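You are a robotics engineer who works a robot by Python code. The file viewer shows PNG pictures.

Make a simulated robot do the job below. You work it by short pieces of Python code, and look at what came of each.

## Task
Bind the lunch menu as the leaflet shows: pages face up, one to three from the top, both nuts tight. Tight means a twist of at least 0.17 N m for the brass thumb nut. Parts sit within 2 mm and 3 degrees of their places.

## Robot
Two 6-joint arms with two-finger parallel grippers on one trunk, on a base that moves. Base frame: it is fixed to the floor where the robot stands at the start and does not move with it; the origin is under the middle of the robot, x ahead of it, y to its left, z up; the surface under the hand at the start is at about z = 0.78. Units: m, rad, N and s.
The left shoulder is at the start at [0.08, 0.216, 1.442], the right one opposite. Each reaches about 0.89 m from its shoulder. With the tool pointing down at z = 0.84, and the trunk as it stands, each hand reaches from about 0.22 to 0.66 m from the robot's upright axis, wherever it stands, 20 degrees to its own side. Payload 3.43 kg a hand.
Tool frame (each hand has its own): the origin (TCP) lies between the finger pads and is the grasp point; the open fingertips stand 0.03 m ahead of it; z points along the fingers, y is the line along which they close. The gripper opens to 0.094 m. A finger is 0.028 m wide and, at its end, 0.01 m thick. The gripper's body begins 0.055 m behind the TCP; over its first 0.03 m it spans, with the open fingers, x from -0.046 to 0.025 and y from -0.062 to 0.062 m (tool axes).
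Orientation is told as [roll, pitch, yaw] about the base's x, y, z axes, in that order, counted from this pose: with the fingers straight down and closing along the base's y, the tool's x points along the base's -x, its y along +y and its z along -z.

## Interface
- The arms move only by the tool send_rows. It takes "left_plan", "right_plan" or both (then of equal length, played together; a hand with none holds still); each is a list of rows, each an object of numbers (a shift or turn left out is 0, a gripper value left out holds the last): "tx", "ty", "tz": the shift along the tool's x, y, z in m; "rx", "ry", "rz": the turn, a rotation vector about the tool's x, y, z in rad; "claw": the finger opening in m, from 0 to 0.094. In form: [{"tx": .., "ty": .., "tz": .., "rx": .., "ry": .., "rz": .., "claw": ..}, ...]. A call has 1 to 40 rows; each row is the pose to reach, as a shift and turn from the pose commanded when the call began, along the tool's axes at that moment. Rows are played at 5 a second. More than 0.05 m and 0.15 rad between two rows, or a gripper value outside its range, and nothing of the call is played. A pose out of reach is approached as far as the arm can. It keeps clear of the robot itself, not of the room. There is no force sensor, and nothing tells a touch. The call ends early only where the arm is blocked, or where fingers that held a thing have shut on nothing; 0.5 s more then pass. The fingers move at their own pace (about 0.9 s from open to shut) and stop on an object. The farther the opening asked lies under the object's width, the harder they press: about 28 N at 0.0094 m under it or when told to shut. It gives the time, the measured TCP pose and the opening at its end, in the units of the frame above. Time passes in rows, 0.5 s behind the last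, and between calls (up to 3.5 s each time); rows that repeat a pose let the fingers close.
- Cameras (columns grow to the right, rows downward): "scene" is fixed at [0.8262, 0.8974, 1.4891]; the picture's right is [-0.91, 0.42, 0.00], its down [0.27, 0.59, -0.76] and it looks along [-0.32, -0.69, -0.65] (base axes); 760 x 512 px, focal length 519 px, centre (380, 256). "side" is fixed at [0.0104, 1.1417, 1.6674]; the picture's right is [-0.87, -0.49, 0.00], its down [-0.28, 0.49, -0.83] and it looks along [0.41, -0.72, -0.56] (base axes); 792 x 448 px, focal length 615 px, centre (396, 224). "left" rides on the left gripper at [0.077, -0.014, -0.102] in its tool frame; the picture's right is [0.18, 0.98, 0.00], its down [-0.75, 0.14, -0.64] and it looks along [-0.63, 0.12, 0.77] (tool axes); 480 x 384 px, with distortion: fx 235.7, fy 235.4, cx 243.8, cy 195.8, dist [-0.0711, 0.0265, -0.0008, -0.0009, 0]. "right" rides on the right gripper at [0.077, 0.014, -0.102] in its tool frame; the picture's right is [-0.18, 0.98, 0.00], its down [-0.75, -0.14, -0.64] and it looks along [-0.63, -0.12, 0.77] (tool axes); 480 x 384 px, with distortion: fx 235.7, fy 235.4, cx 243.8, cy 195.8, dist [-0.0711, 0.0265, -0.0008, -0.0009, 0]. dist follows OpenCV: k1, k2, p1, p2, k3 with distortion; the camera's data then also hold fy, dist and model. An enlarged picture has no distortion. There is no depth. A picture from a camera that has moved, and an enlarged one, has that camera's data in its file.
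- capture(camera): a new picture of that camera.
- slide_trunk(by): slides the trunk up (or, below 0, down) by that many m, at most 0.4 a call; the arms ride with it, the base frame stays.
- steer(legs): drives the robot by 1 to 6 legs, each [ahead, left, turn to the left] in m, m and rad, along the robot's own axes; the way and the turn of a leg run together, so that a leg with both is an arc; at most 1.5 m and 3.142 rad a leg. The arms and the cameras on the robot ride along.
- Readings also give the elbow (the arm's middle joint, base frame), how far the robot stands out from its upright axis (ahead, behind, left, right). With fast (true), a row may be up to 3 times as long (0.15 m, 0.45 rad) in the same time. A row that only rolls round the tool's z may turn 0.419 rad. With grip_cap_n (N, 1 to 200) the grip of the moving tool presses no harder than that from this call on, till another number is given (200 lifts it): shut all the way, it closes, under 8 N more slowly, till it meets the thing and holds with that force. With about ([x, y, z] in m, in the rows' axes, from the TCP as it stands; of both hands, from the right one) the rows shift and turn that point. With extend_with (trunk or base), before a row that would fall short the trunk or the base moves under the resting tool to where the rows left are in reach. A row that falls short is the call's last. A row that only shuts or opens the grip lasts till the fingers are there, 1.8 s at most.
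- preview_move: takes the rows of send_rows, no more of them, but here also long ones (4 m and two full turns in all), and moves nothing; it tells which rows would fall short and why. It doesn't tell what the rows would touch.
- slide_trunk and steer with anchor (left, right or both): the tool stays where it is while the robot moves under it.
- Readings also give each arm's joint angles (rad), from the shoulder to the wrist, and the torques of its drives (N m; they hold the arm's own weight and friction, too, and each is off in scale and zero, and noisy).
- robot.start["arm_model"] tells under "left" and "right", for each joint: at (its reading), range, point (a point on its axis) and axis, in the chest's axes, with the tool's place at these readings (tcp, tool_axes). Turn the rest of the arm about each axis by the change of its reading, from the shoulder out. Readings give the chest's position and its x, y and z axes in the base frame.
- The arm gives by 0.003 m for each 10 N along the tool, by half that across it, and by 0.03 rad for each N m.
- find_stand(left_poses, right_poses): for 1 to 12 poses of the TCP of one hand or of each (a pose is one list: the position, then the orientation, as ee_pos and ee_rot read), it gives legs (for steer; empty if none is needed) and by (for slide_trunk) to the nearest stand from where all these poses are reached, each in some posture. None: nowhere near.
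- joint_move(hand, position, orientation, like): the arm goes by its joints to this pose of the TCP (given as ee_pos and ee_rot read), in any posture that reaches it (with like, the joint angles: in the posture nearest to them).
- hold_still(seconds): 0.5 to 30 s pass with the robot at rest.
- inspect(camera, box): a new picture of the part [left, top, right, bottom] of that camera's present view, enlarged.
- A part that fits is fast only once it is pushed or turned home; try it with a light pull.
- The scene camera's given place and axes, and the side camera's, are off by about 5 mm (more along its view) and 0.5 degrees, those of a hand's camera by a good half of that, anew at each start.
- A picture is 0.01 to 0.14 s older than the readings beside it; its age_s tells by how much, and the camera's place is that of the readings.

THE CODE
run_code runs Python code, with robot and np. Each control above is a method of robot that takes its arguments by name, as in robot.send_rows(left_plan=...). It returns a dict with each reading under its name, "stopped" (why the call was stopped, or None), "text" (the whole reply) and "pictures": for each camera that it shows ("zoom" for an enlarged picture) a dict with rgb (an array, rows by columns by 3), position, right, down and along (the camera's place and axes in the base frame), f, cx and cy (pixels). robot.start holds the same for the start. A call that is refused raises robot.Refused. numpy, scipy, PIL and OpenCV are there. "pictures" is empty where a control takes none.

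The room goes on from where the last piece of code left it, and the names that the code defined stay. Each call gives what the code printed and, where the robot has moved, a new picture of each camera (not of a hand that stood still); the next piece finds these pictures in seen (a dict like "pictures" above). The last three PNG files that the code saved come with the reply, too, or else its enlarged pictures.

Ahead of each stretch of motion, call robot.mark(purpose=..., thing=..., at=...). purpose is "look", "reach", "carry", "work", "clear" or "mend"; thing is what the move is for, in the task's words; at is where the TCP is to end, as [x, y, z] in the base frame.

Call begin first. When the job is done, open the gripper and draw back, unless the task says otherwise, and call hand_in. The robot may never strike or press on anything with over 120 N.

Request:
begin()

```text
The code runs in /workdir/runs/start0.
time_s: 0.0
left_ee_pos: [0.4961, 0.3104, 0.9927]
left_ee_rot: [-0.001, 0.002, -0.001]
left_gripper_width: 0.094
left_joint angles: [0.223, 0.243, 0.0, 1.759, 0.0, -2.002, -0.223]
left_joint torques: [-0.21, 11.08, -0.61, 8.29, 0.1, -0.08, 0.08]
left_elbow: [0.1982, 0.2415, 1.0998]
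right_ee_pos: [0.5718, -0.0815, 1.0347]
right_ee_rot: [-0.001, 0.0, 0.0]
right_gripper_width: 0.094
right_joint angles: [-0.265, 0.499, 0.0, 1.503, 0.0, -2.0, 0.265]
right_joint torques: [-0.81, 21.34, -0.61, 7.17, -0.05, 0.19, 0.04]
right_elbow: [0.2802, -0.1624, 1.142]
trunk travel left (down, up): [-0.773, 0.067]
robot x, y, heading: [-0.0011, -0.0019, -0.001]
stands out: [0.621, 0.332, 0.373, 0.304]
chest position: [0.0003, -0.0, 1.4423]
chest axes: [[1.0, 0.0, -0.0003], [0.0, 1.0, -0.0001], [0.0003, 0.0001, 1.0]]
at 0 s; pictures: scene, right, left, side
```

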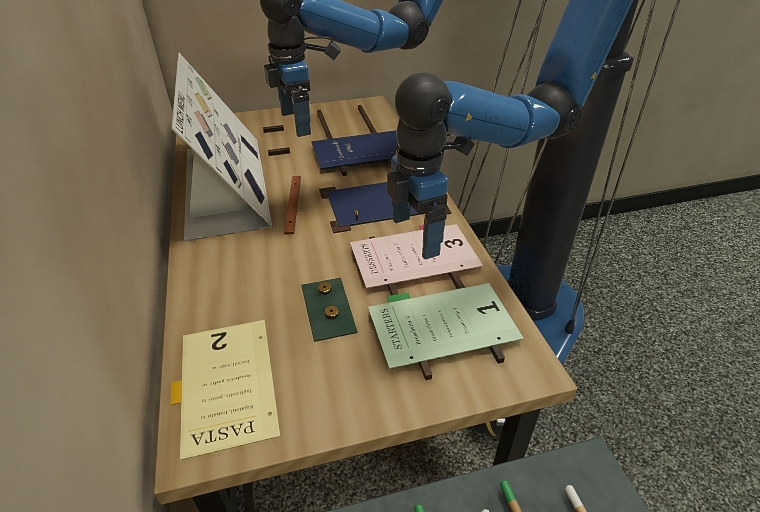

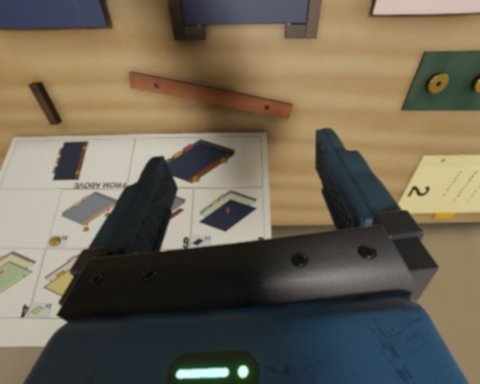

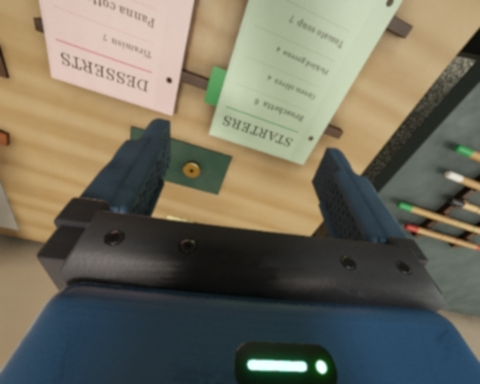

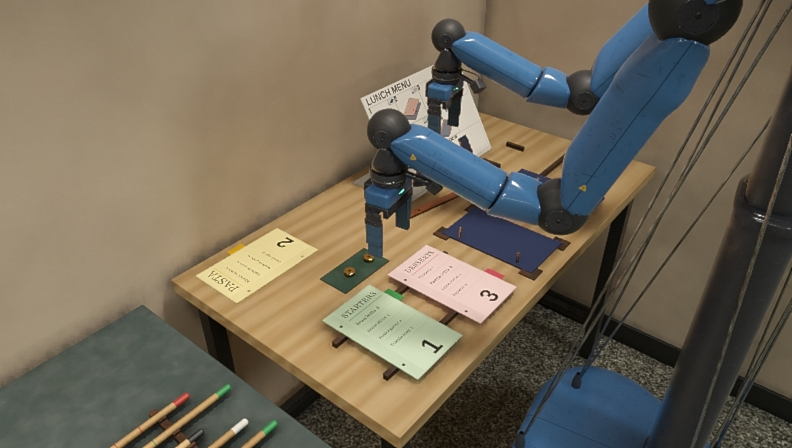

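```python
from PIL import Image
import cv2, json
def save(p, name):
    Image.fromarray(p['rgb'] if isinstance(p,dict) else p).save(name)
r=robot.inspect(camera='scene', box=[160,40,290,240]); save(r['pictures']['zoom'],'a.png'); print(r['text'])
r=robot.inspect(camera='right', box=[0,120,280,350]); save(r['pictures']['zoom'],'b.png'); print(r['text'])
r=robot.inspect(camera='side', box=[350,55,500,205]); save(r['pictures']['zoom'],'c.png')
print(robot.start.keys()); print(robot.start['arm_model'])
```

```text
2.56 times; it has an f, cx and cy of its own
1.59 times; it has an f, cx and cy of its own
dict_keys(['stopped', 'text', 'time_s', 'left_ee_pos', 'left_ee_rot', 'left_gripper_width', 'left_joint angles', 'left_joint torques', 'left_elbow', 'right_ee_pos', 'right_ee_rot', 'right_gripper_width', 'right_joint angles', 'right_joint torques', 'right_elbow', 'trunk travel left (down, up)', 'robot x, y, heading', 'stands out', 'chest position', 'chest axes', 'pictures', 'arm_model'])
{'left': {'at': [0.22393, 0.24278, 0.0, 1.75912, 0.0, -2.00207, -0.22393], 'range': [[-1.8675, 1.8675], [-1.15192, 2.16421], [0.0, 0.0], [0.03491, 2.56563], [-2.86234, 2.86234], [-2.00713, 2.00713], [-3.00197, 3.00197]], 'point': [[0.0796, 0.2156, 0.1021], [0.0796, 0.2156, 0.0002], [0.1052, 0.2214, -0.1053], [0.1997, 0.2429, -0.3426], [0.3048, 0.2668, -0.3338], [0.4961, 0.3104, -0.2434], [0.4961, 0.3104, -0.3134]], 'axis': [[-0.0003, -0.0001, 1.0], [0.222, -0.975, 0.0], [0.0, 0.0, 0.0], [0.222, -0.975, 0.0], [-0.8857, -0.2017, -0.4182], [0.2221, -0.975, 0.0], [-0.0003, -0.0001, 1.0]], 'slides': [False, False, False, False, False, False, False], 'tcp': [0.4961, 0.3104, -0.4484], 'tool_axes': [[-1.0, 0.0, -0.0003], [0.0, 1.0, 0.0001], [0.0003, 0.0001, -1.0]]}, 'right': {'at': [-0.26494, 0.49899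, 0.0, 1.50203, 0.0, -2.00102, 0.26494], 'range': [[-1.8675, 1.8675], [-1.15192, 2.16421], [0.0, 0.0], [0.03491, 2.56563], [-2.86234, 2.86234], [-2.00713, 2.00713], [-3.00197, 3.00197]], 'point': [[0.0796, -0.2157, 0.1021], [0.0796, -0.2157, 0.0002], [0.1299, -0.2021, -0.0952], [0.2785, -0.1617, -0.3003], [0.3825, -0.1335, -0.2915], [0.5719, -0.0821, -0.2014], [0.5719, -0.0821, -0.2714]], 'axis': [[0.0003, 0.0001, -1.0], [0.2619, -0.9651, 0.0], [0.0, 0.0, 0.0], [0.2619, -0.9651, 0.0], [0.877, 0.238, 0.4174], [0.2619, -0.9651, 0.0001], [0.0003, 0.0, -1.0]], 'slides': [False, False, False, False, False, False, False], 'tcp': [0.5719, -0.0821, -0.4064], 'tool_axes': [[-1.0, 0.0, -0.0003], [0.0, 1.0, 0.0], [0.0003, 0.0, -1.0]]}}
at 0 s; pictures: a.png, b.png, c.png
```

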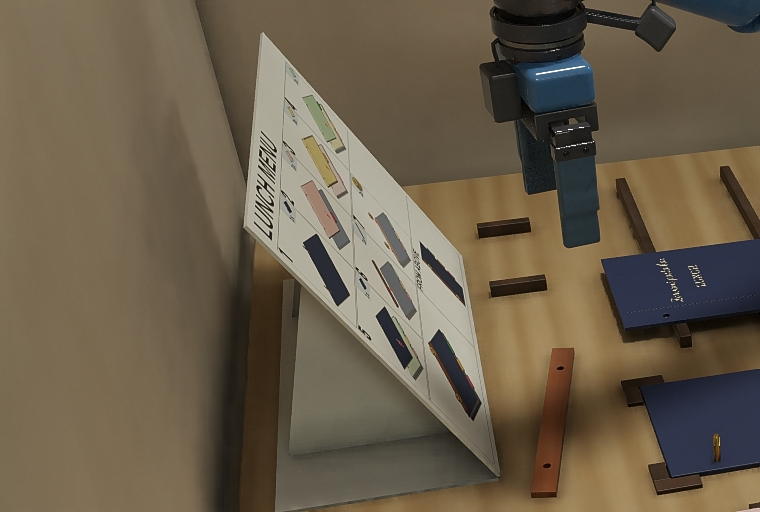

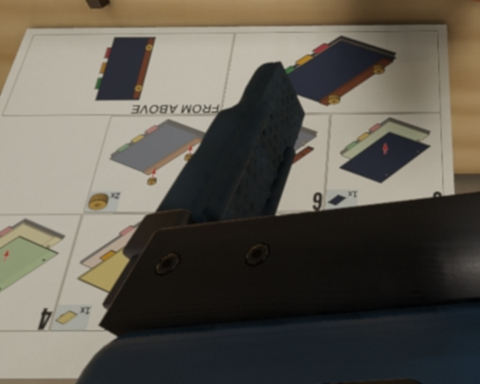

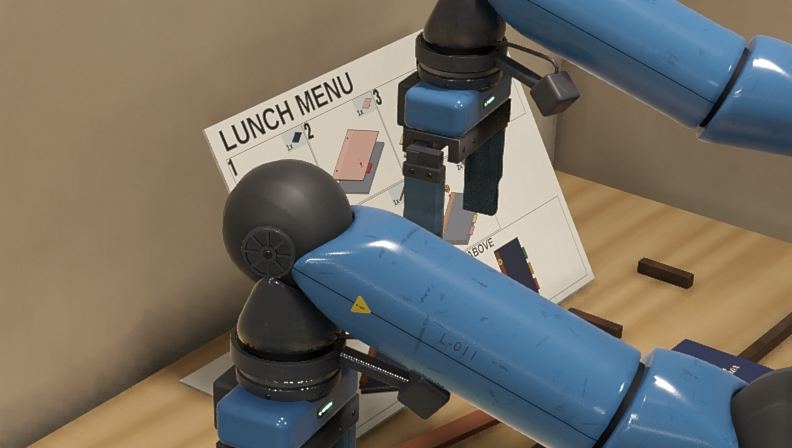

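```python
S=robot.start['pictures']
print({k:(v if k!='rgb' else v.shape) for k,v in S['left'].items()})
print({k:(v if k!='rgb' else v.shape) for k,v in r['pictures']['zoom'].items()})
def camR(p): return np.array([p['right'],p['down'],p['along']],float)
def proj(p,P):
    P=np.asarray(P,float); q=(P-np.array(p['position']))@camR(p).T
    x=q[...,0]/q[...,2]; y=q[...,1]/q[...,2]
    d=p.get('dist')
    if d is not None:
        k1,k2,p1,p2,k3=d; r2=x*x+y*y; rad=1+k1*r2+k2*r2*r2+k3*r2**3
        x,y=x*rad+2*p1*x*y+p2*(r2+2*x*x), y*rad+p1*(r2+2*y*y)+2*p2*x*y
    return np.stack([p['f']*x+p['cx'], p.get('fy',p['f'])*y+p['cy']],-1)
def ray(p,u,v):
    if p.get('dist') is not None:
        K=np.array([[p['f'],0,p['cx']],[0,p.get('fy',p['f']),p['cy']],[0,0,1]])
        x,y=cv2.undistortPoints(np.array([[[u,v]]],float),K,np.array(p['dist'],float))[0,0]
    else: x=(u-p['cx'])/p['f']; y=(v-p['cy'])/p.get('fy',p['f'])
    d=np.array([x,y,1.0])@camR(p); return np.array(p['position'],float), d/np.linalg.norm(d)
def unp(p,u,v,z):
    o,d=ray(p,u,v); return o+d*(z-o[2])/d[2]
def tri(*obs):
    A=np.zeros((3,3));b=np.zeros(3);L=[]
    for p,u,v in obs:
        o,d=ray(p,u,v); M=np.eye(3)-np.outer(d,d); A+=M;b+=M@o;L.append((o,M))
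    P=np.linalg.solve(A,b); return P,[round(float(np.linalg.norm(M@(P-o))),4) for o,M in L]
def zoom(cam,box): return robot.inspect(camera=cam,box=[int(b) for b in box])['pictures']['zoom']
def warp(p,G):
    uv=proj(p,G).astype(np.float32)
    return cv2.remap(p['rgb'],uv[...,0]-0.0,uv[...,1]-0.0,cv2.INTER_CUBIC)
def ortho(p,x0,x1,y0,y1,z,res=0.001):
    xs=np.arange(x1,x0,-res); ys=np.arange(y1,y0,-res)
    G=np.stack(list(np.meshgrid(xs,ys,indexing='ij'))+[np.full((len(xs),len(ys)),z)],-1)
    return warp(p,G)
z1=zoom('scene',[160,45,290,140]); z2=zoom('scene',[160,100,290,185]); z3=zoom('scene',[160,150,290,235])
sc=S['scene']
# leaflet corners in scene px
zz=zoom('scene',[160,40,290,240])
cs=[(245,228),(262,33),(461,254),(499,477)]
ds=[ray(zz,*c)[1] for c in cs]
W,H=1200,1000
out=np.zeros((H,W,3),np.uint8)
for z_ in (zz,z1,z3,z2):
    pts=np.array([proj(z_,np.array(z_['position'])+d) for d in ds],np.float32)
    M=cv2.getPerspectiveTransform(pts,np.float32([[0,0],[W,0],[W,H],[0,H]]))
    w=cv2.warpPerspective(z_['rgb'],M,(W,H),flags=cv2.INTER_CUBIC)
    m=cv2.warpPerspective(np.ones(z_['rgb'].shape[:2],np.uint8),M,(W,H),flags=cv2.INTER_NEAREST)
    m=cv2.erode(m,np.ones((15,15),np.uint8))
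    out[m>0]=w[m>0]
save(out,'a.png')
save(ortho(sc,0.2,0.95,-0.55,0.65,0.78),'b.png')
save(ortho(S['side'],0.2,0.95,-0.55,0.65,0.78),'c.png')
```

```text
{'position': array([0.4187, 0.2962, 1.0948]), 'right': array([-0.1838,  0.983 ,  0.001 ]), 'down': array([0.754 , 0.1402, 0.6416]), 'along': array([ 0.6305,  0.1187, -0.7671]), 'f': 235.7, 'cx': 243.8, 'cy': 195.8, 'fy': 235.4, 'dist': array([-0.0711,  0.0265, -0.0008, -0.0009,  0.    ]), 'model': 'radial', 'age_s': 0.016, 'rgb': (384, 480, 3)}
{'position': array([0.0104, 1.1417, 1.6674]), 'right': array([-0.8716, -0.4902,  0.    ]), 'down': array([-0.2763,  0.4912, -0.8261]), 'along': array([ 0.405 , -0.72  , -0.5636]), 'f': 1838.1, 'cx': 309.4, 'cy': 504.7, 'age_s': 0.121, 'rgb': (448, 792, 3)}
at 0 s; pictures: a.png, b.png, c.png
```

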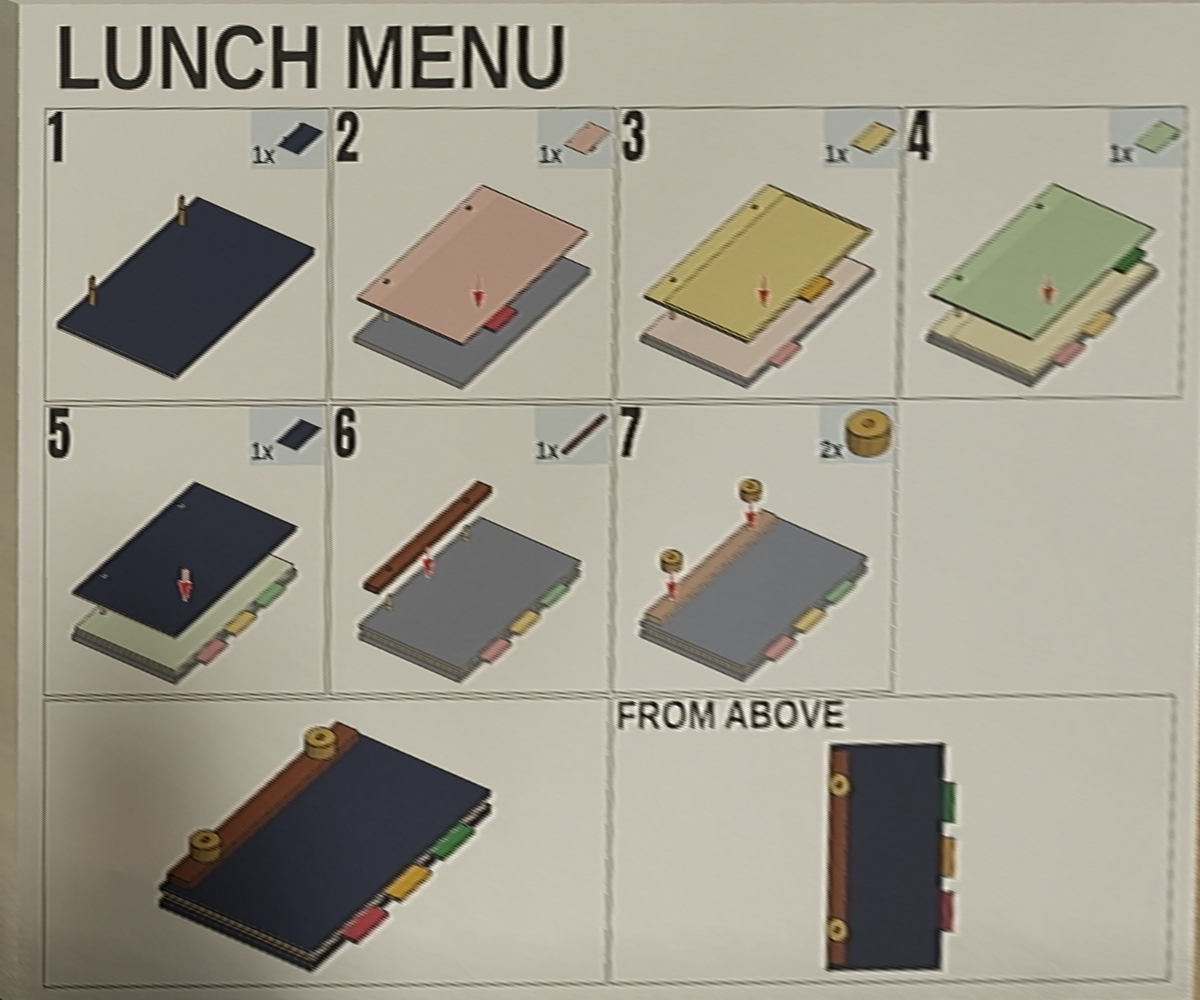

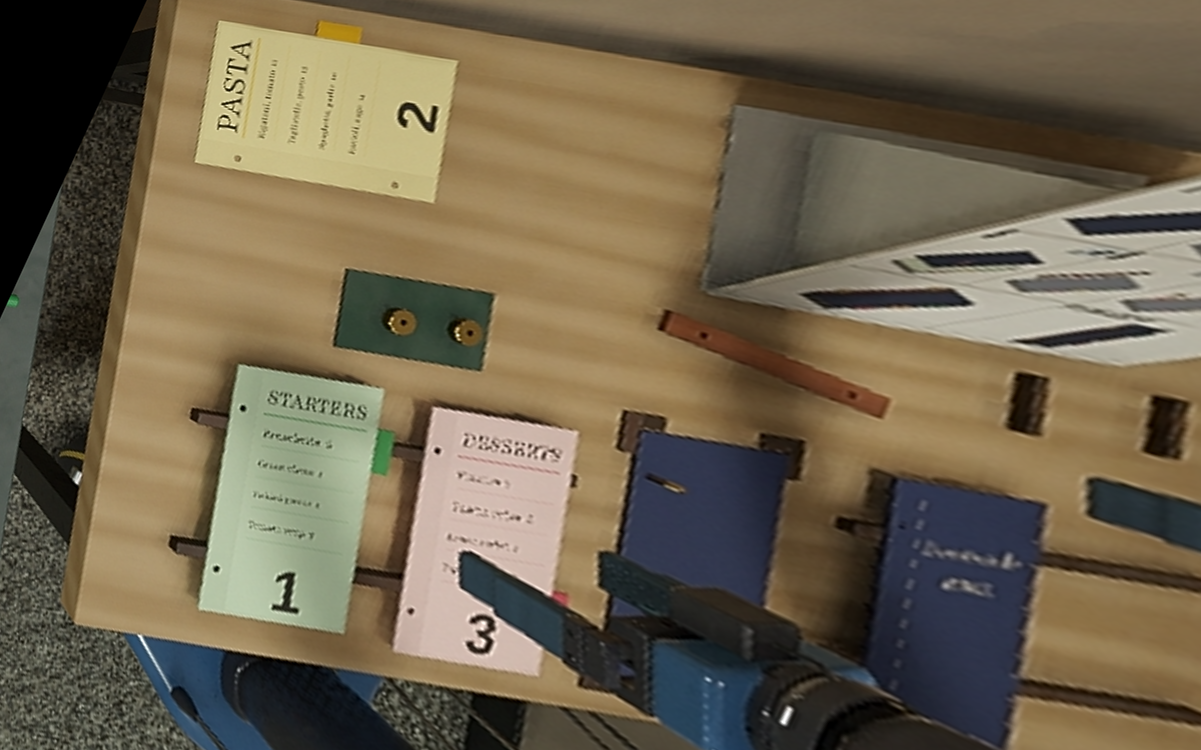

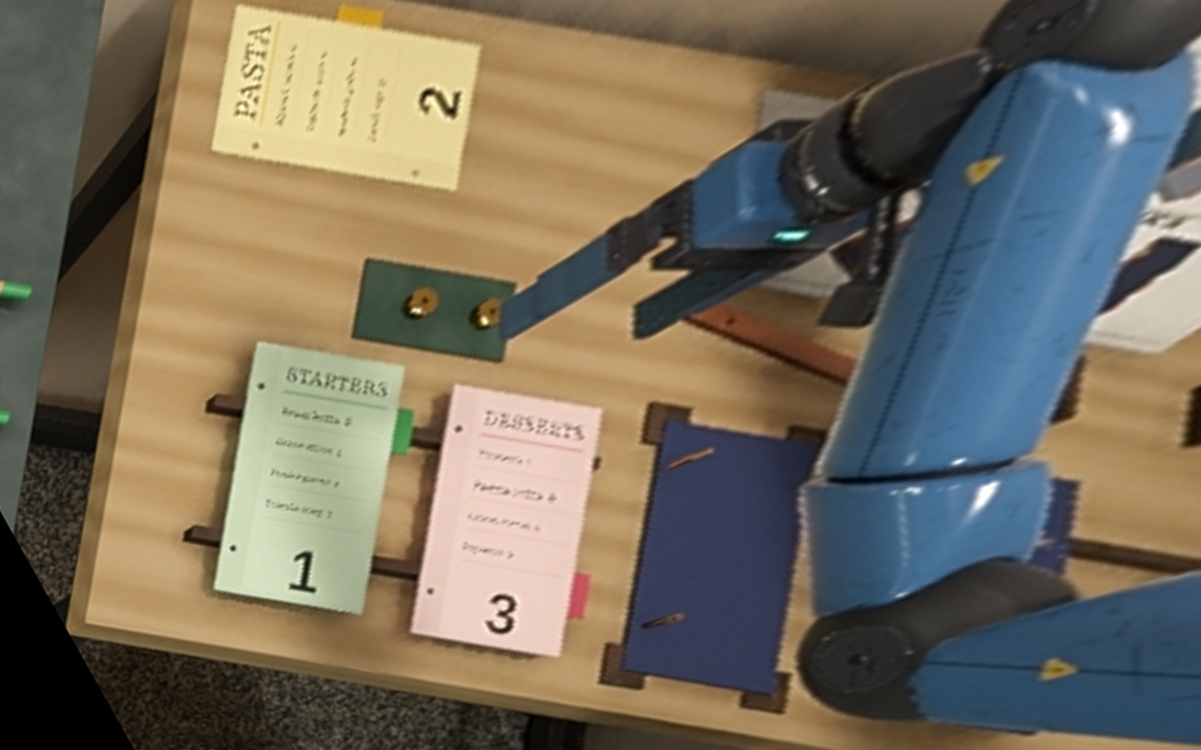

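```python
A1=zoom('side',[430,195,580,285]); save(A1,'a.png')
A2=zoom('scene',[305,170,432,255]); save(A2,'b.png')
A3=zoom('side',[320,280,480,390]); save(A3,'c.png')
```

```text
at 0 s; pictures: a.png, b.png, c.png
```

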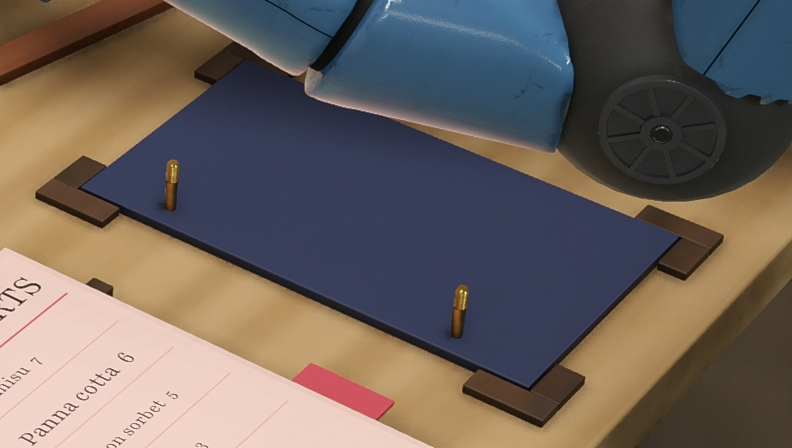

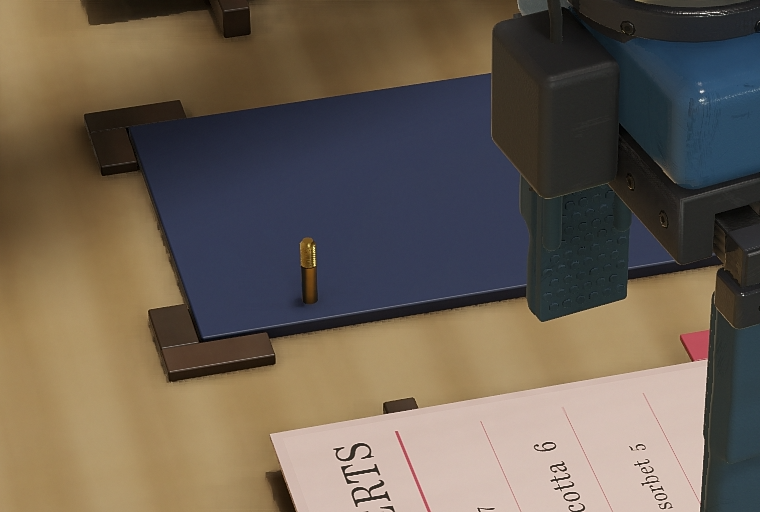

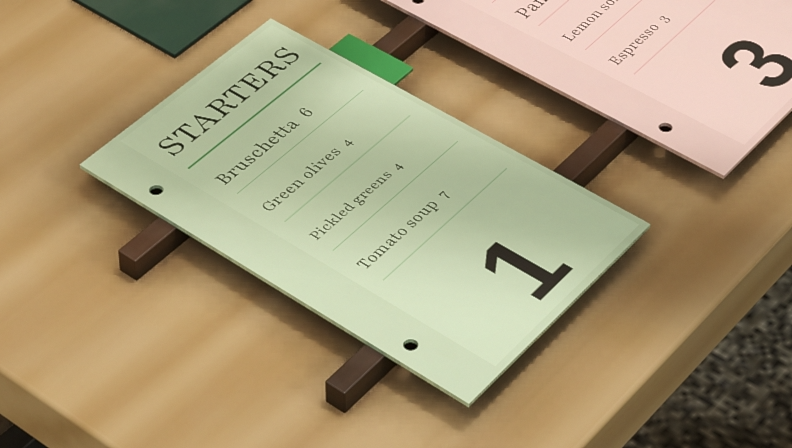

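```python
B1=zoom('scene',[270,265,397,350]); save(B1,'a.png')
B2=zoom('scene',[140,310,380,500]); save(B2,'b.png')
B3=zoom('scene',[250,95,420,240]); save(B3,'c.png')
```

```text
at 0 s; pictures: a.png, b.png, c.png
```

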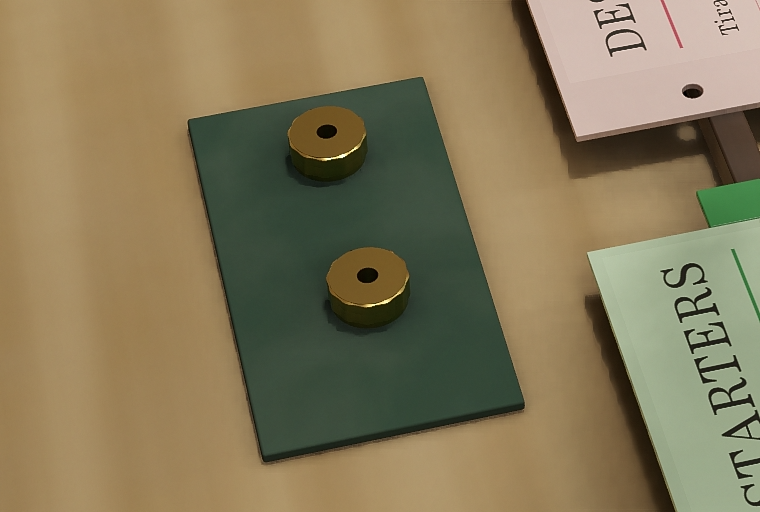

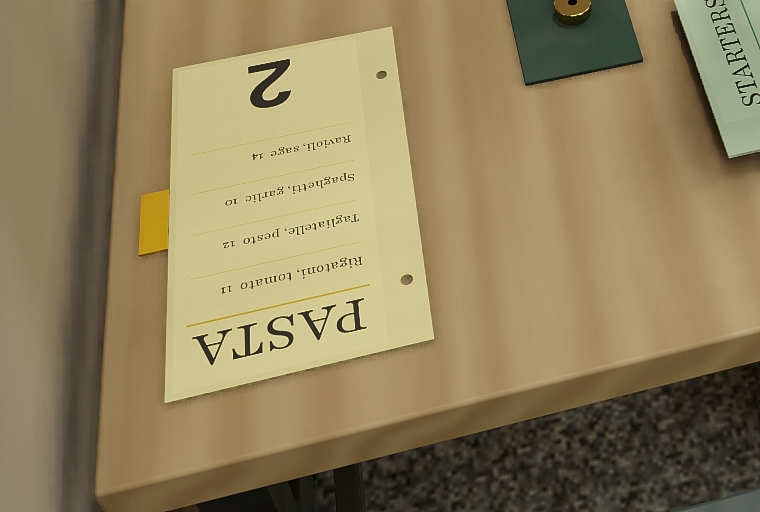

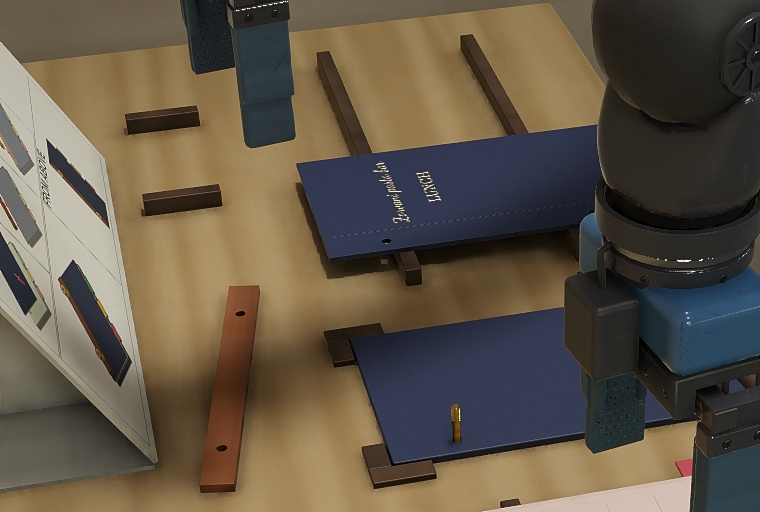

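```python
def mosaic(cam,box,k=6):
    base=S[cam]; Hh,Ww=base['rgb'].shape[:2]
    tw,th=Ww//6+ (1 if Ww%6 else 0),Hh//6
    x0,y0,x1,y1=box
    out=np.zeros(((y1-y0)*k,(x1-x0)*k,3),np.uint8)
    p={kk:v for kk,v in base.items() if kk!='rgb'}
    p['f']=base['f']*k; p['cx']=(base['cx']-x0)*k; p['cy']=(base['cy']-y0)*k
    for ty in range(y0,y1,th-4):
        for tx in range(x0,x1,tw-4):
            a=min(tx,Ww-tw); b=min(ty,Hh-th)
            z=zoom(cam,[a,b,a+tw,b+th])
            s=p['f']/z['f']
            M=np.float32([[s,0,p['cx']-s*z['cx']],[0,s,p['cy']-s*z['cy']]])
            w=cv2.warpAffine(z['rgb'],M,out.shape[1::-1],flags=cv2.INTER_LINEAR)
            m=np.zeros(z['rgb'].shape[:2],np.uint8); m[3:-3,3:-3]=1
            m=cv2.warpAffine(m,M,out.shape[1::-1],flags=cv2.INTER_NEAREST)
            out[m>0]=w[m>0]
    p['rgb']=out; return p
import time
t=time.time()
MS=mosaic('scene',[140,60,590,510]); MD=mosaic('side',[165,100,665,448])
print(time.time()-t, MS['rgb'].shape, MD['rgb'].shape)
for c in ('scene','side'): print({k:v for k,v in S[c].items() if k!='rgb'})
print({k:v for k,v in B1.items() if k!='rgb'})
save(ortho(MS,0.2,0.96,-0.3,0.62,0.78,0.0007),'a.png')
save(ortho(MD,0.2,0.96,-0.3,0.62,0.78,0.0007),'b.png')
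```

```text
30.663073778152466 (2700, 2700, 3) (2088, 3000, 3)
{'position': array([0.8262, 0.8974, 1.4891]), 'right': array([-0.9083,  0.4183,  0.    ]), 'down': array([ 0.2716,  0.5898, -0.7605]), 'along': array([-0.3181, -0.6907, -0.6493]), 'f': 519.3, 'cx': 380.0, 'cy': 256.0, 'age_s': 0.106}
{'position': array([0.0104, 1.1417, 1.6674]), 'right': array([-0.8716, -0.4902,  0.    ]), 'down': array([-0.2763,  0.4912, -0.8261]), 'along': array([ 0.405 , -0.72  , -0.5636]), 'f': 615.4, 'cx': 396.0, 'cy': 224.0, 'age_s': 0.121}
{'position': array([0.8262, 0.8974, 1.4891]), 'right': array([-0.9083,  0.4183,  0.    ]), 'down': array([ 0.2716,  0.5898, -0.7605]), 'along': array([-0.3181, -0.6907, -0.6493]), 'f': 3107.8, 'cx': 658.3, 'cy': -52.2, 'age_s': 0.106}
at 0 s; pictures: a.png, b.png
```

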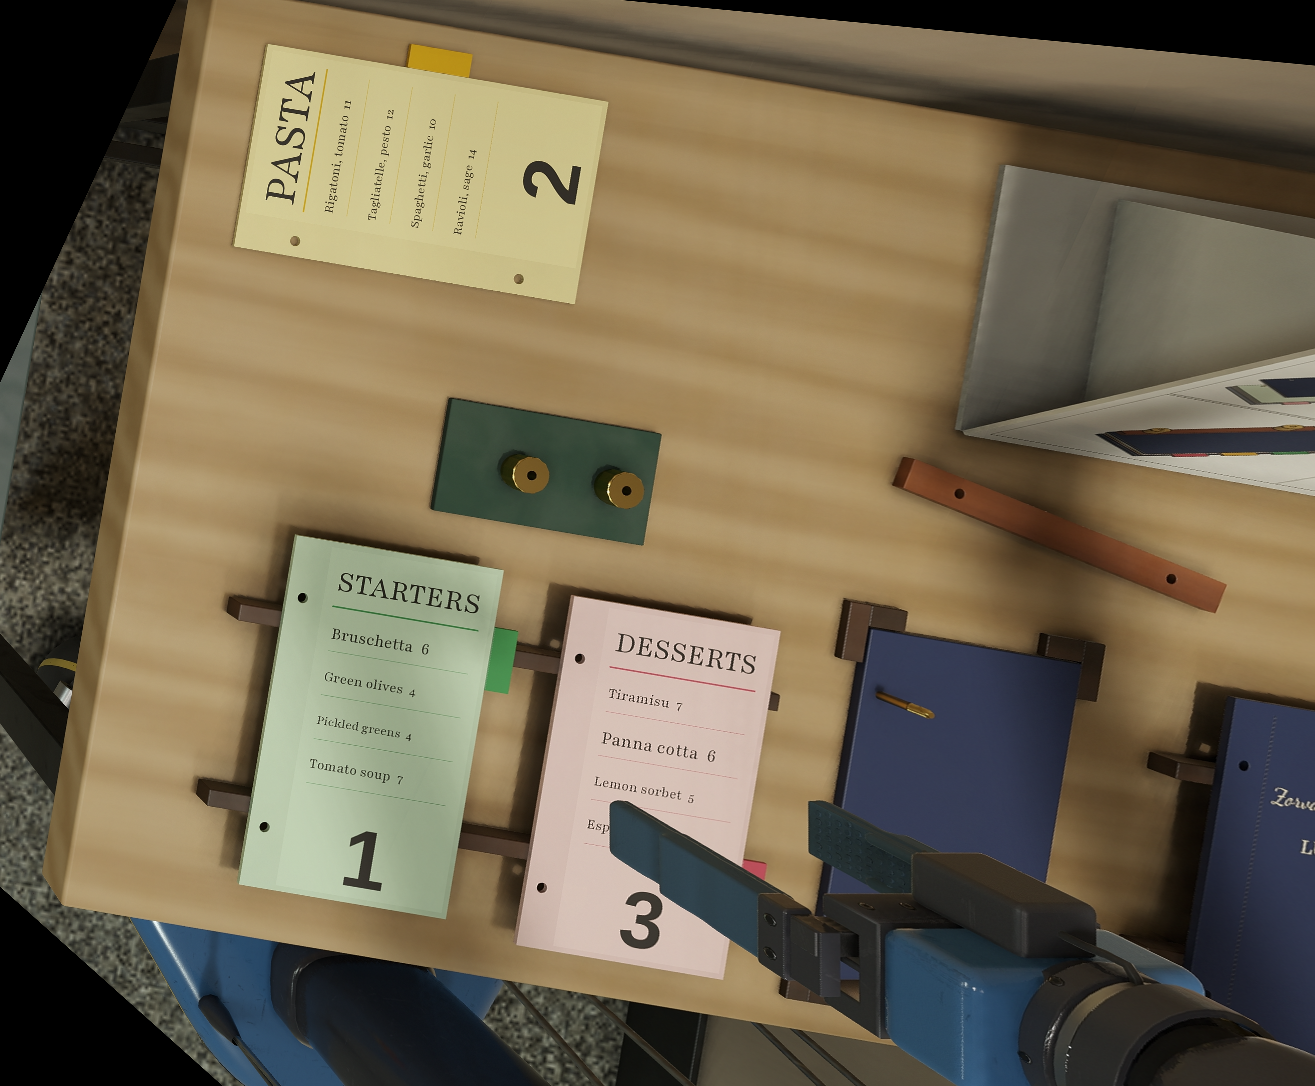

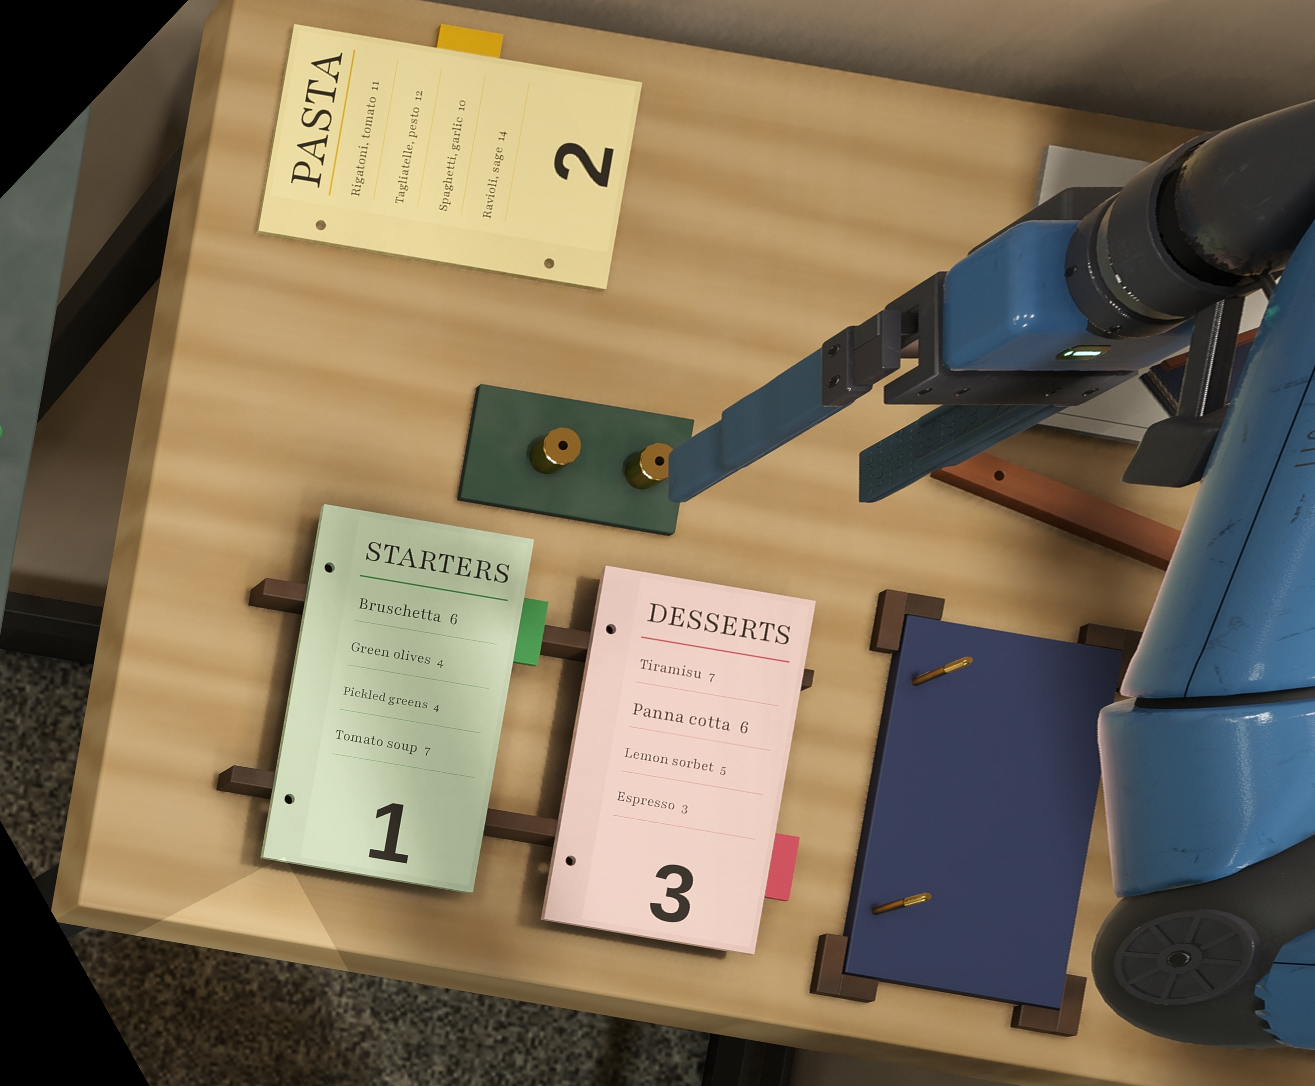

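```python
def crop(p,P,half=100,k=1):
    u,v=proj(p,P); u=int(round(u));v=int(round(v))
    M=np.float32([[k,0,-k*(u-half)],[0,k,-k*(v-half)]])
    q={kk:vv for kk,vv in p.items() if kk!='rgb'}
    q['rgb']=cv2.warpAffine(p['rgb'],M,(int(2*half*k),int(2*half*k)),flags=cv2.INTER_CUBIC)
    q['f']=p['f']*k; q['cx']=(p['cx']-(u-half))*k; q['cy']=(p['cy']-(v-half))*k
    if 'fy' in q: q['fy']=p['fy']*k
    return q
def gam(im,g=0.6): return (255*(im/255.0)**g).astype(np.uint8)
L0=np.array(robot.start['left_ee_pos']);R0=np.array(robot.start['right_ee_pos'])
F1=crop(MS,L0+[0,0,0.02],300,1);F2=crop(MD,L0+[0,0,0.02],300,1);F3=crop(MS,R0+[0,0,0.0],300,1);F4=crop(MD,R0+[0,0,0.0],300,1)
save(gam(np.vstack([np.hstack([F1['rgb'],F2['rgb']]),np.hstack([F3['rgb'],F4['rgb']])])),'a.png')
def hmosaic(cam,box=(0,0,480,384),k=3,pad=40):
    tw,th=480//k,384//k
    x0,y0,x1,y1=box; out=None
    for ty in range(y0,y1-8,th-16):
        for tx in range(x0,x1-8,tw-16):
            a=min(tx,480-tw); b=min(ty,384-th)
            z=zoom(cam,[a,b,a+tw,b+th])
            if out is None:
                p={kk:v for kk,v in z.items() if kk!='rgb'}; p.pop('fy',None)
                p['f']=235.7*k; p['cx']=(243.8-x0+pad)*k; p['cy']=(195.8-y0+pad)*k
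                out=np.zeros(((y1-y0+2*pad)*k,(x1-x0+2*pad)*k,3),np.uint8)
            s=p['f']/z['f']
            M=np.float32([[s,0,p['cx']-0.5-s*(z['cx']-0.5)],[0,s,p['cy']-0.5-s*(z['cy']-0.5)]])
            w=cv2.warpAffine(z['rgb'],M,out.shape[1::-1],flags=cv2.INTER_LINEAR)
            m=np.zeros(z['rgb'].shape[:2],np.uint8); m[3:-3,3:-3]=1
            m=cv2.warpAffine(m,M,out.shape[1::-1],flags=cv2.INTER_NEAREST)
            out[m>0]=w[m>0]
    p['rgb']=out; return p
ML=hmosaic('left',(0,0,480,230)); MR=hmosaic('right',(0,0,480,230))
save(ML,'b.png'); save(MR,'c.png')
```

```text
at 0 s; pictures: a.png, b.png, c.png
```

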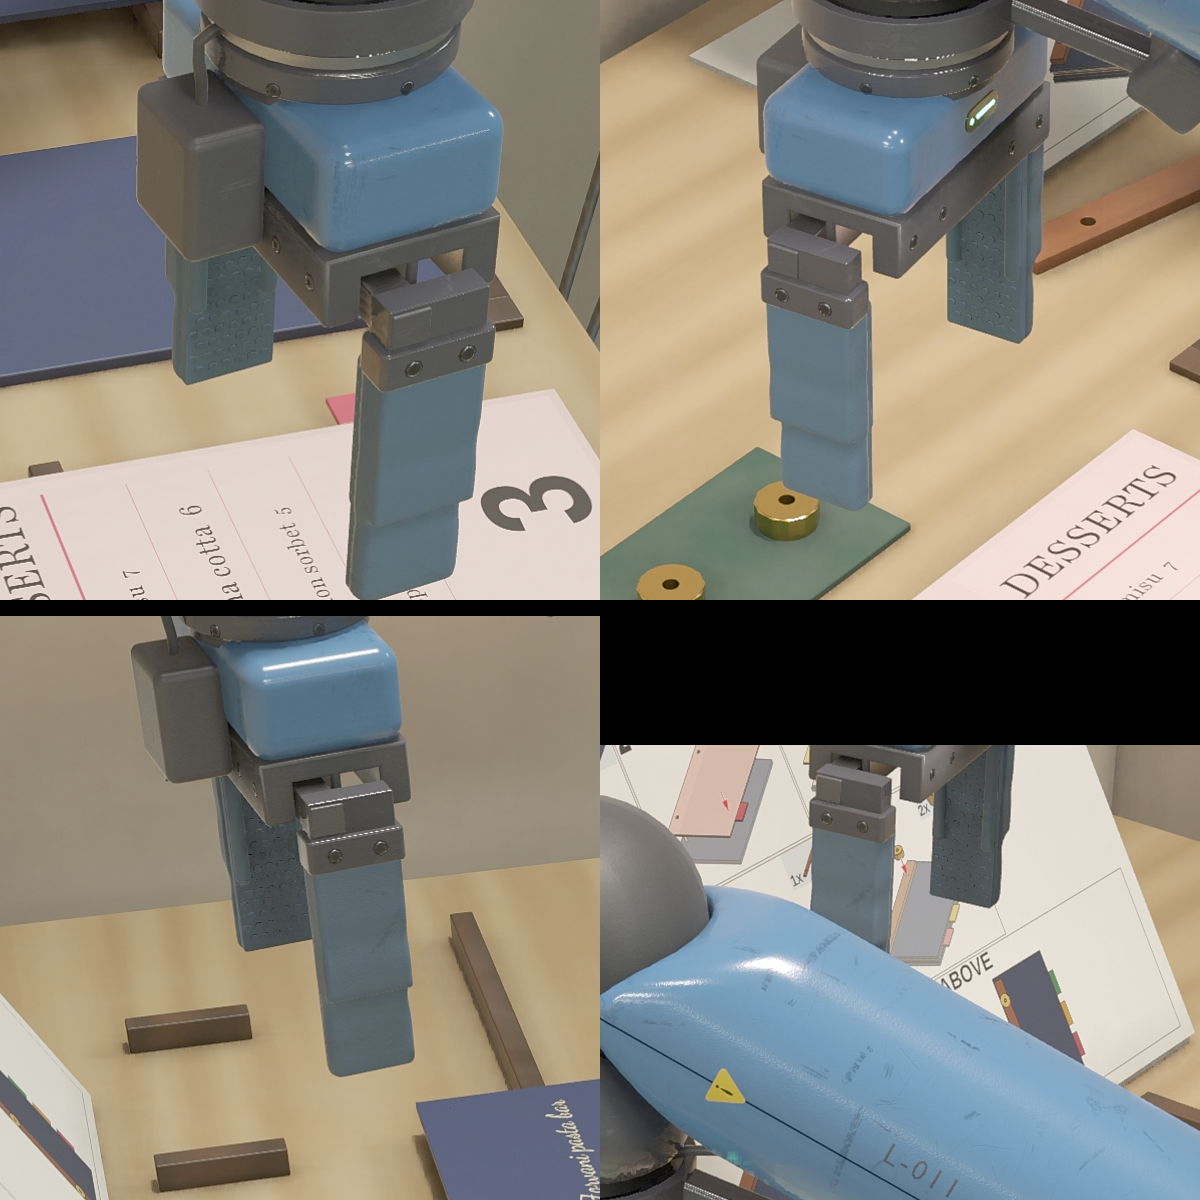

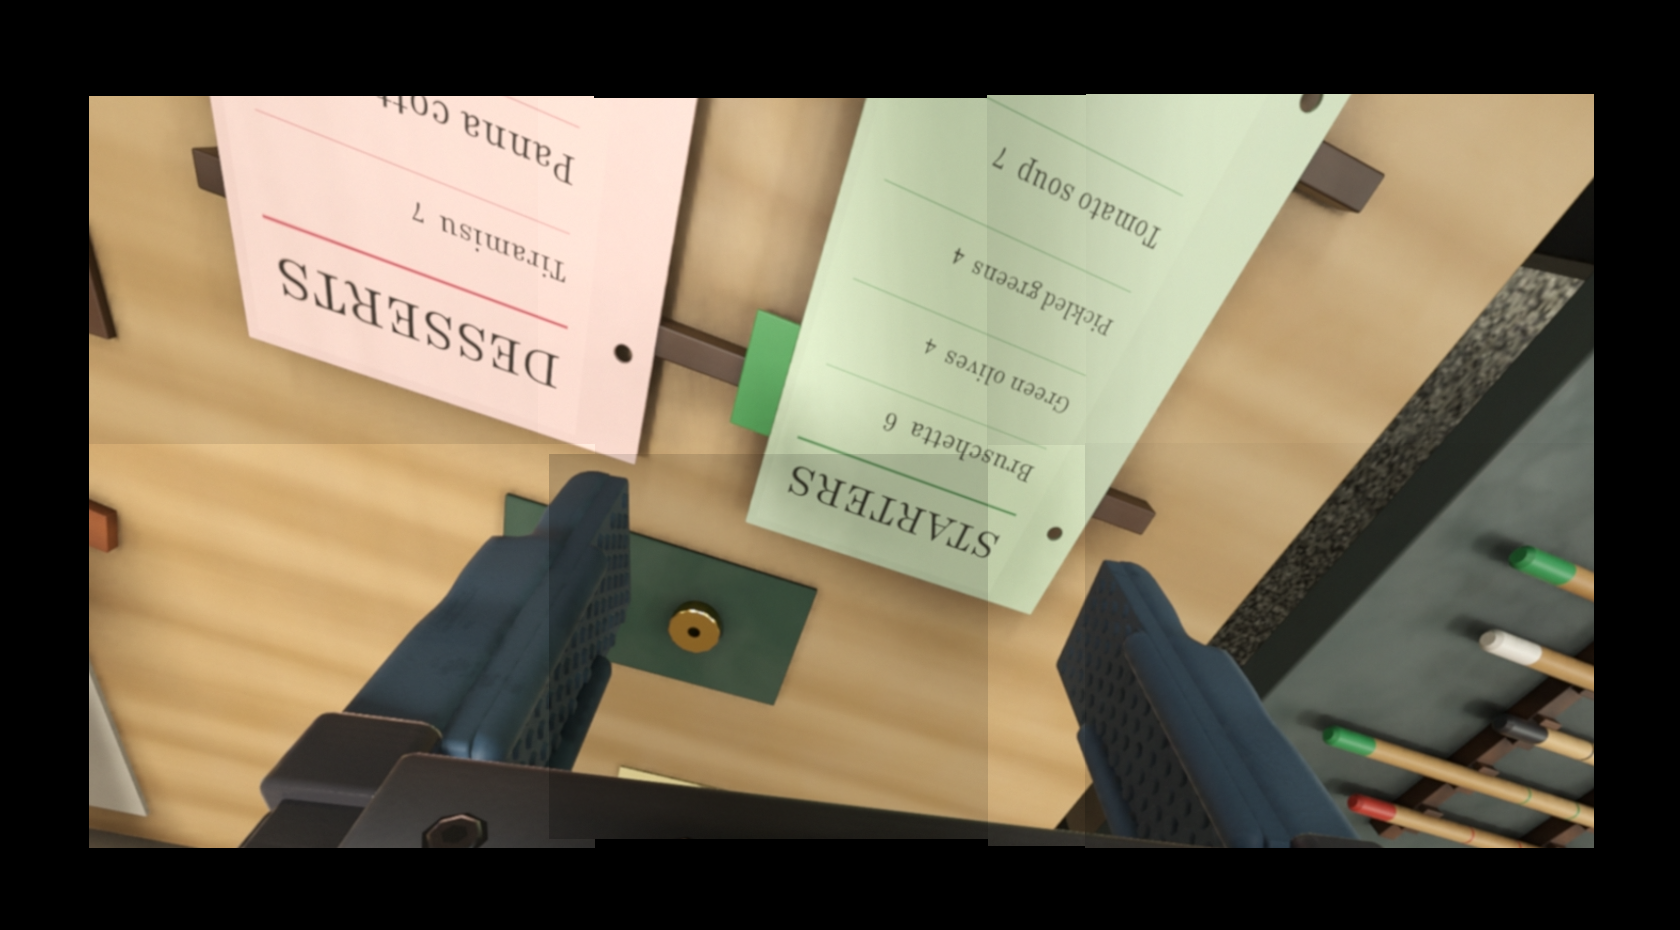

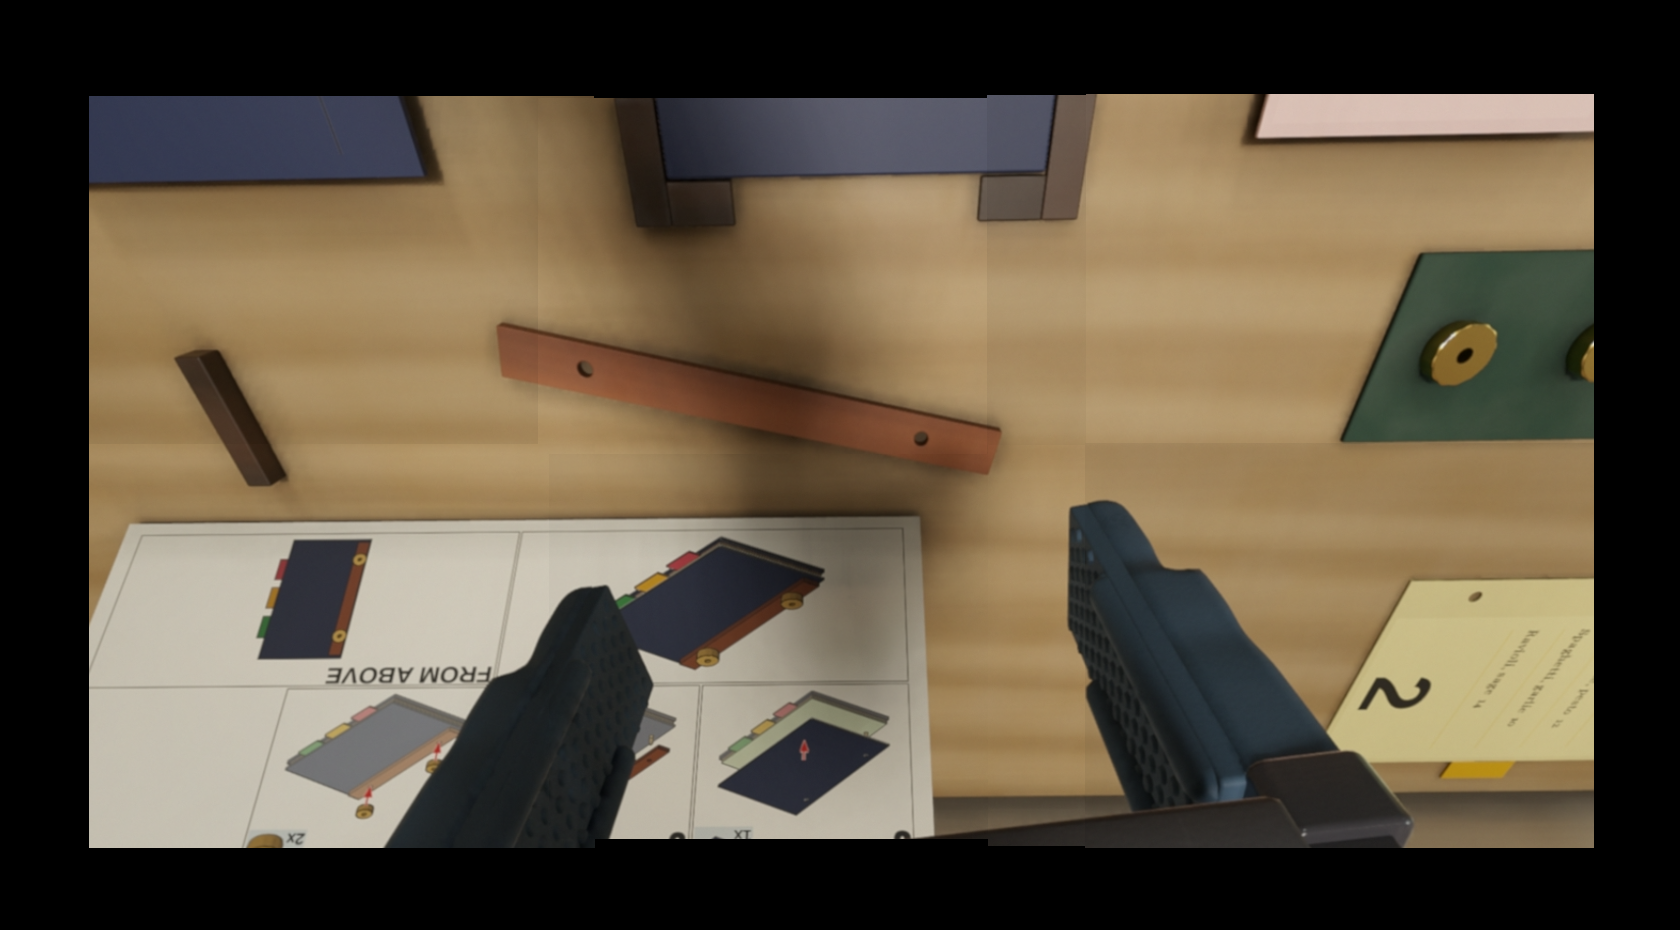

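```python
from scipy.spatial.transform import Rotation as Rot
from scipy.optimize import least_squares
from scipy import ndimage as ndi
def o2w(c,r_): return np.array([0.96-r_*0.0007,0.62-c*0.0007,0.78])
# rough picks (index px)
pk={}
pk['scene']={k:proj(MS,o2w(*v)) for k,v in dict(p2ht=(295,241),p2hb=(518.5,279),p1ht=(302.5,597.5),p1hb=(264.5,827),p3ht=(579.5,658.5),p3hb=(541.5,887.5),nA=(531.5,475.5),nB=(626.5,490.5),sL=(959,493.5),sR=(1171,578.5),fht=(1243.5,765.5),
  p2br=(608,101),p2bl=(575,304),p2tr=(267,44),p2tl=(234,246),p1tl=(296,535),p1tr=(504,570),p1br=(446,919),p1bl=(240,884),p3tl=(573,596),p3tr=(781,630),p3bl=(517,944),p3br=(723,979),btl=(872,628),btr=(1081,663),ftl=(1234,697),mtl=(451,398),mbl=(433,510),mtr=(661,433),mbr=(643,545)).items()}
pk['side']={k:proj(MD,o2w(*v)) for k,v in dict(p2ht=(320.5,225),p2hb=(549,263.5),p1ht=(329.5,567.5),p1hb=(289.5,799),p3ht=(611,629),p3hb=(570.5,860.5),nA=(563,445.5),nB=(659.5,461),sL=(999,475.5),
  p2br=(642,82),p2bl=(607,288),p2tr=(294,24),p2tl=(259,231),p1tl=(324,504),p1tr=(534,539),p1br=(473,891),p1bl=(263,857),p3tl=(606,566),p3tr=(816,600),p3bl=(544,918),p3br=(755,953),btl=(908,614),mtl=(481,384),mbl=(461,497),mtr=(694,420),mbr=(674,532)).items()}
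pk['left']={k:np.array(v,float) for k,v in dict(p3ht=(623,353),p1ht=(1054.5,533.5),nA=(693.5,632),p3tr=(249,336),p3tl=(635,463),p1tr=(746,521),p1tl=(1031,614),mbl=(817,590),mtl=(774,705),mbr=(507,495)).items()}
pk['right']={k:np.array(v,float) for k,v in dict(sR=(585,368.5),sL=(921,438),nB=(1464.5,355.5),p2hb=(1475,596.5),p2bl=(1411,581),p3tr=(1256,138),btl=(1045,171),btr=(667,178),ftl=(424,176),mbr=(1423,254),mtr=(1343,441)).items()}
IM={'scene':MS,'side':MD,'left':ML,'right':MR}
def sheet(items,half=16,k=6,cols=8,g=0.8):
    tiles=[]
    for name,im,(u,v) in items:
        n=2*half*k
        M=np.float32([[k,0,n/2-k*u],[0,k,n/2-k*v]])
        t=gam(cv2.warpAffine(im,M,(n,n),flags=cv2.INTER_CUBIC),g).copy()
        c=n//2
        for a,b in (((c-12,c),(c-3,c)),((c+3,c),(c+12,c)),((c,c-12),(c,c-3)),((c,c+3),(c,c+12))): cv2.line(t,a,b,(255,0,0),1)
        cv2.putText(t,name,(3,14),cv2.FONT_HERSHEY_SIMPLEX,0.5,(0,255,255),1); t[0]=0;t[:,0]=0
        tiles.append(t)
    while len(tiles)%cols: tiles.append(np.zeros_like(tiles[0]))
    return np.vstack([np.hstack(tiles[i:i+cols]) for i in range(0,len(tiles),cols)])
save(sheet([(k,MS['rgb'],v) for k,v in pk['scene'].items()]),'a.png')
save(sheet([(k,MD['rgb'],v) for k,v in pk['side'].items()]),'b.png')
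save(sheet([('L'+k,ML['rgb'],v) for k,v in pk['left'].items()]+[('R'+k,MR['rgb'],v) for k,v in pk['right'].items()]),'c.png')
```

```text
at 0 s; pictures: a.png, b.png, c.png
```

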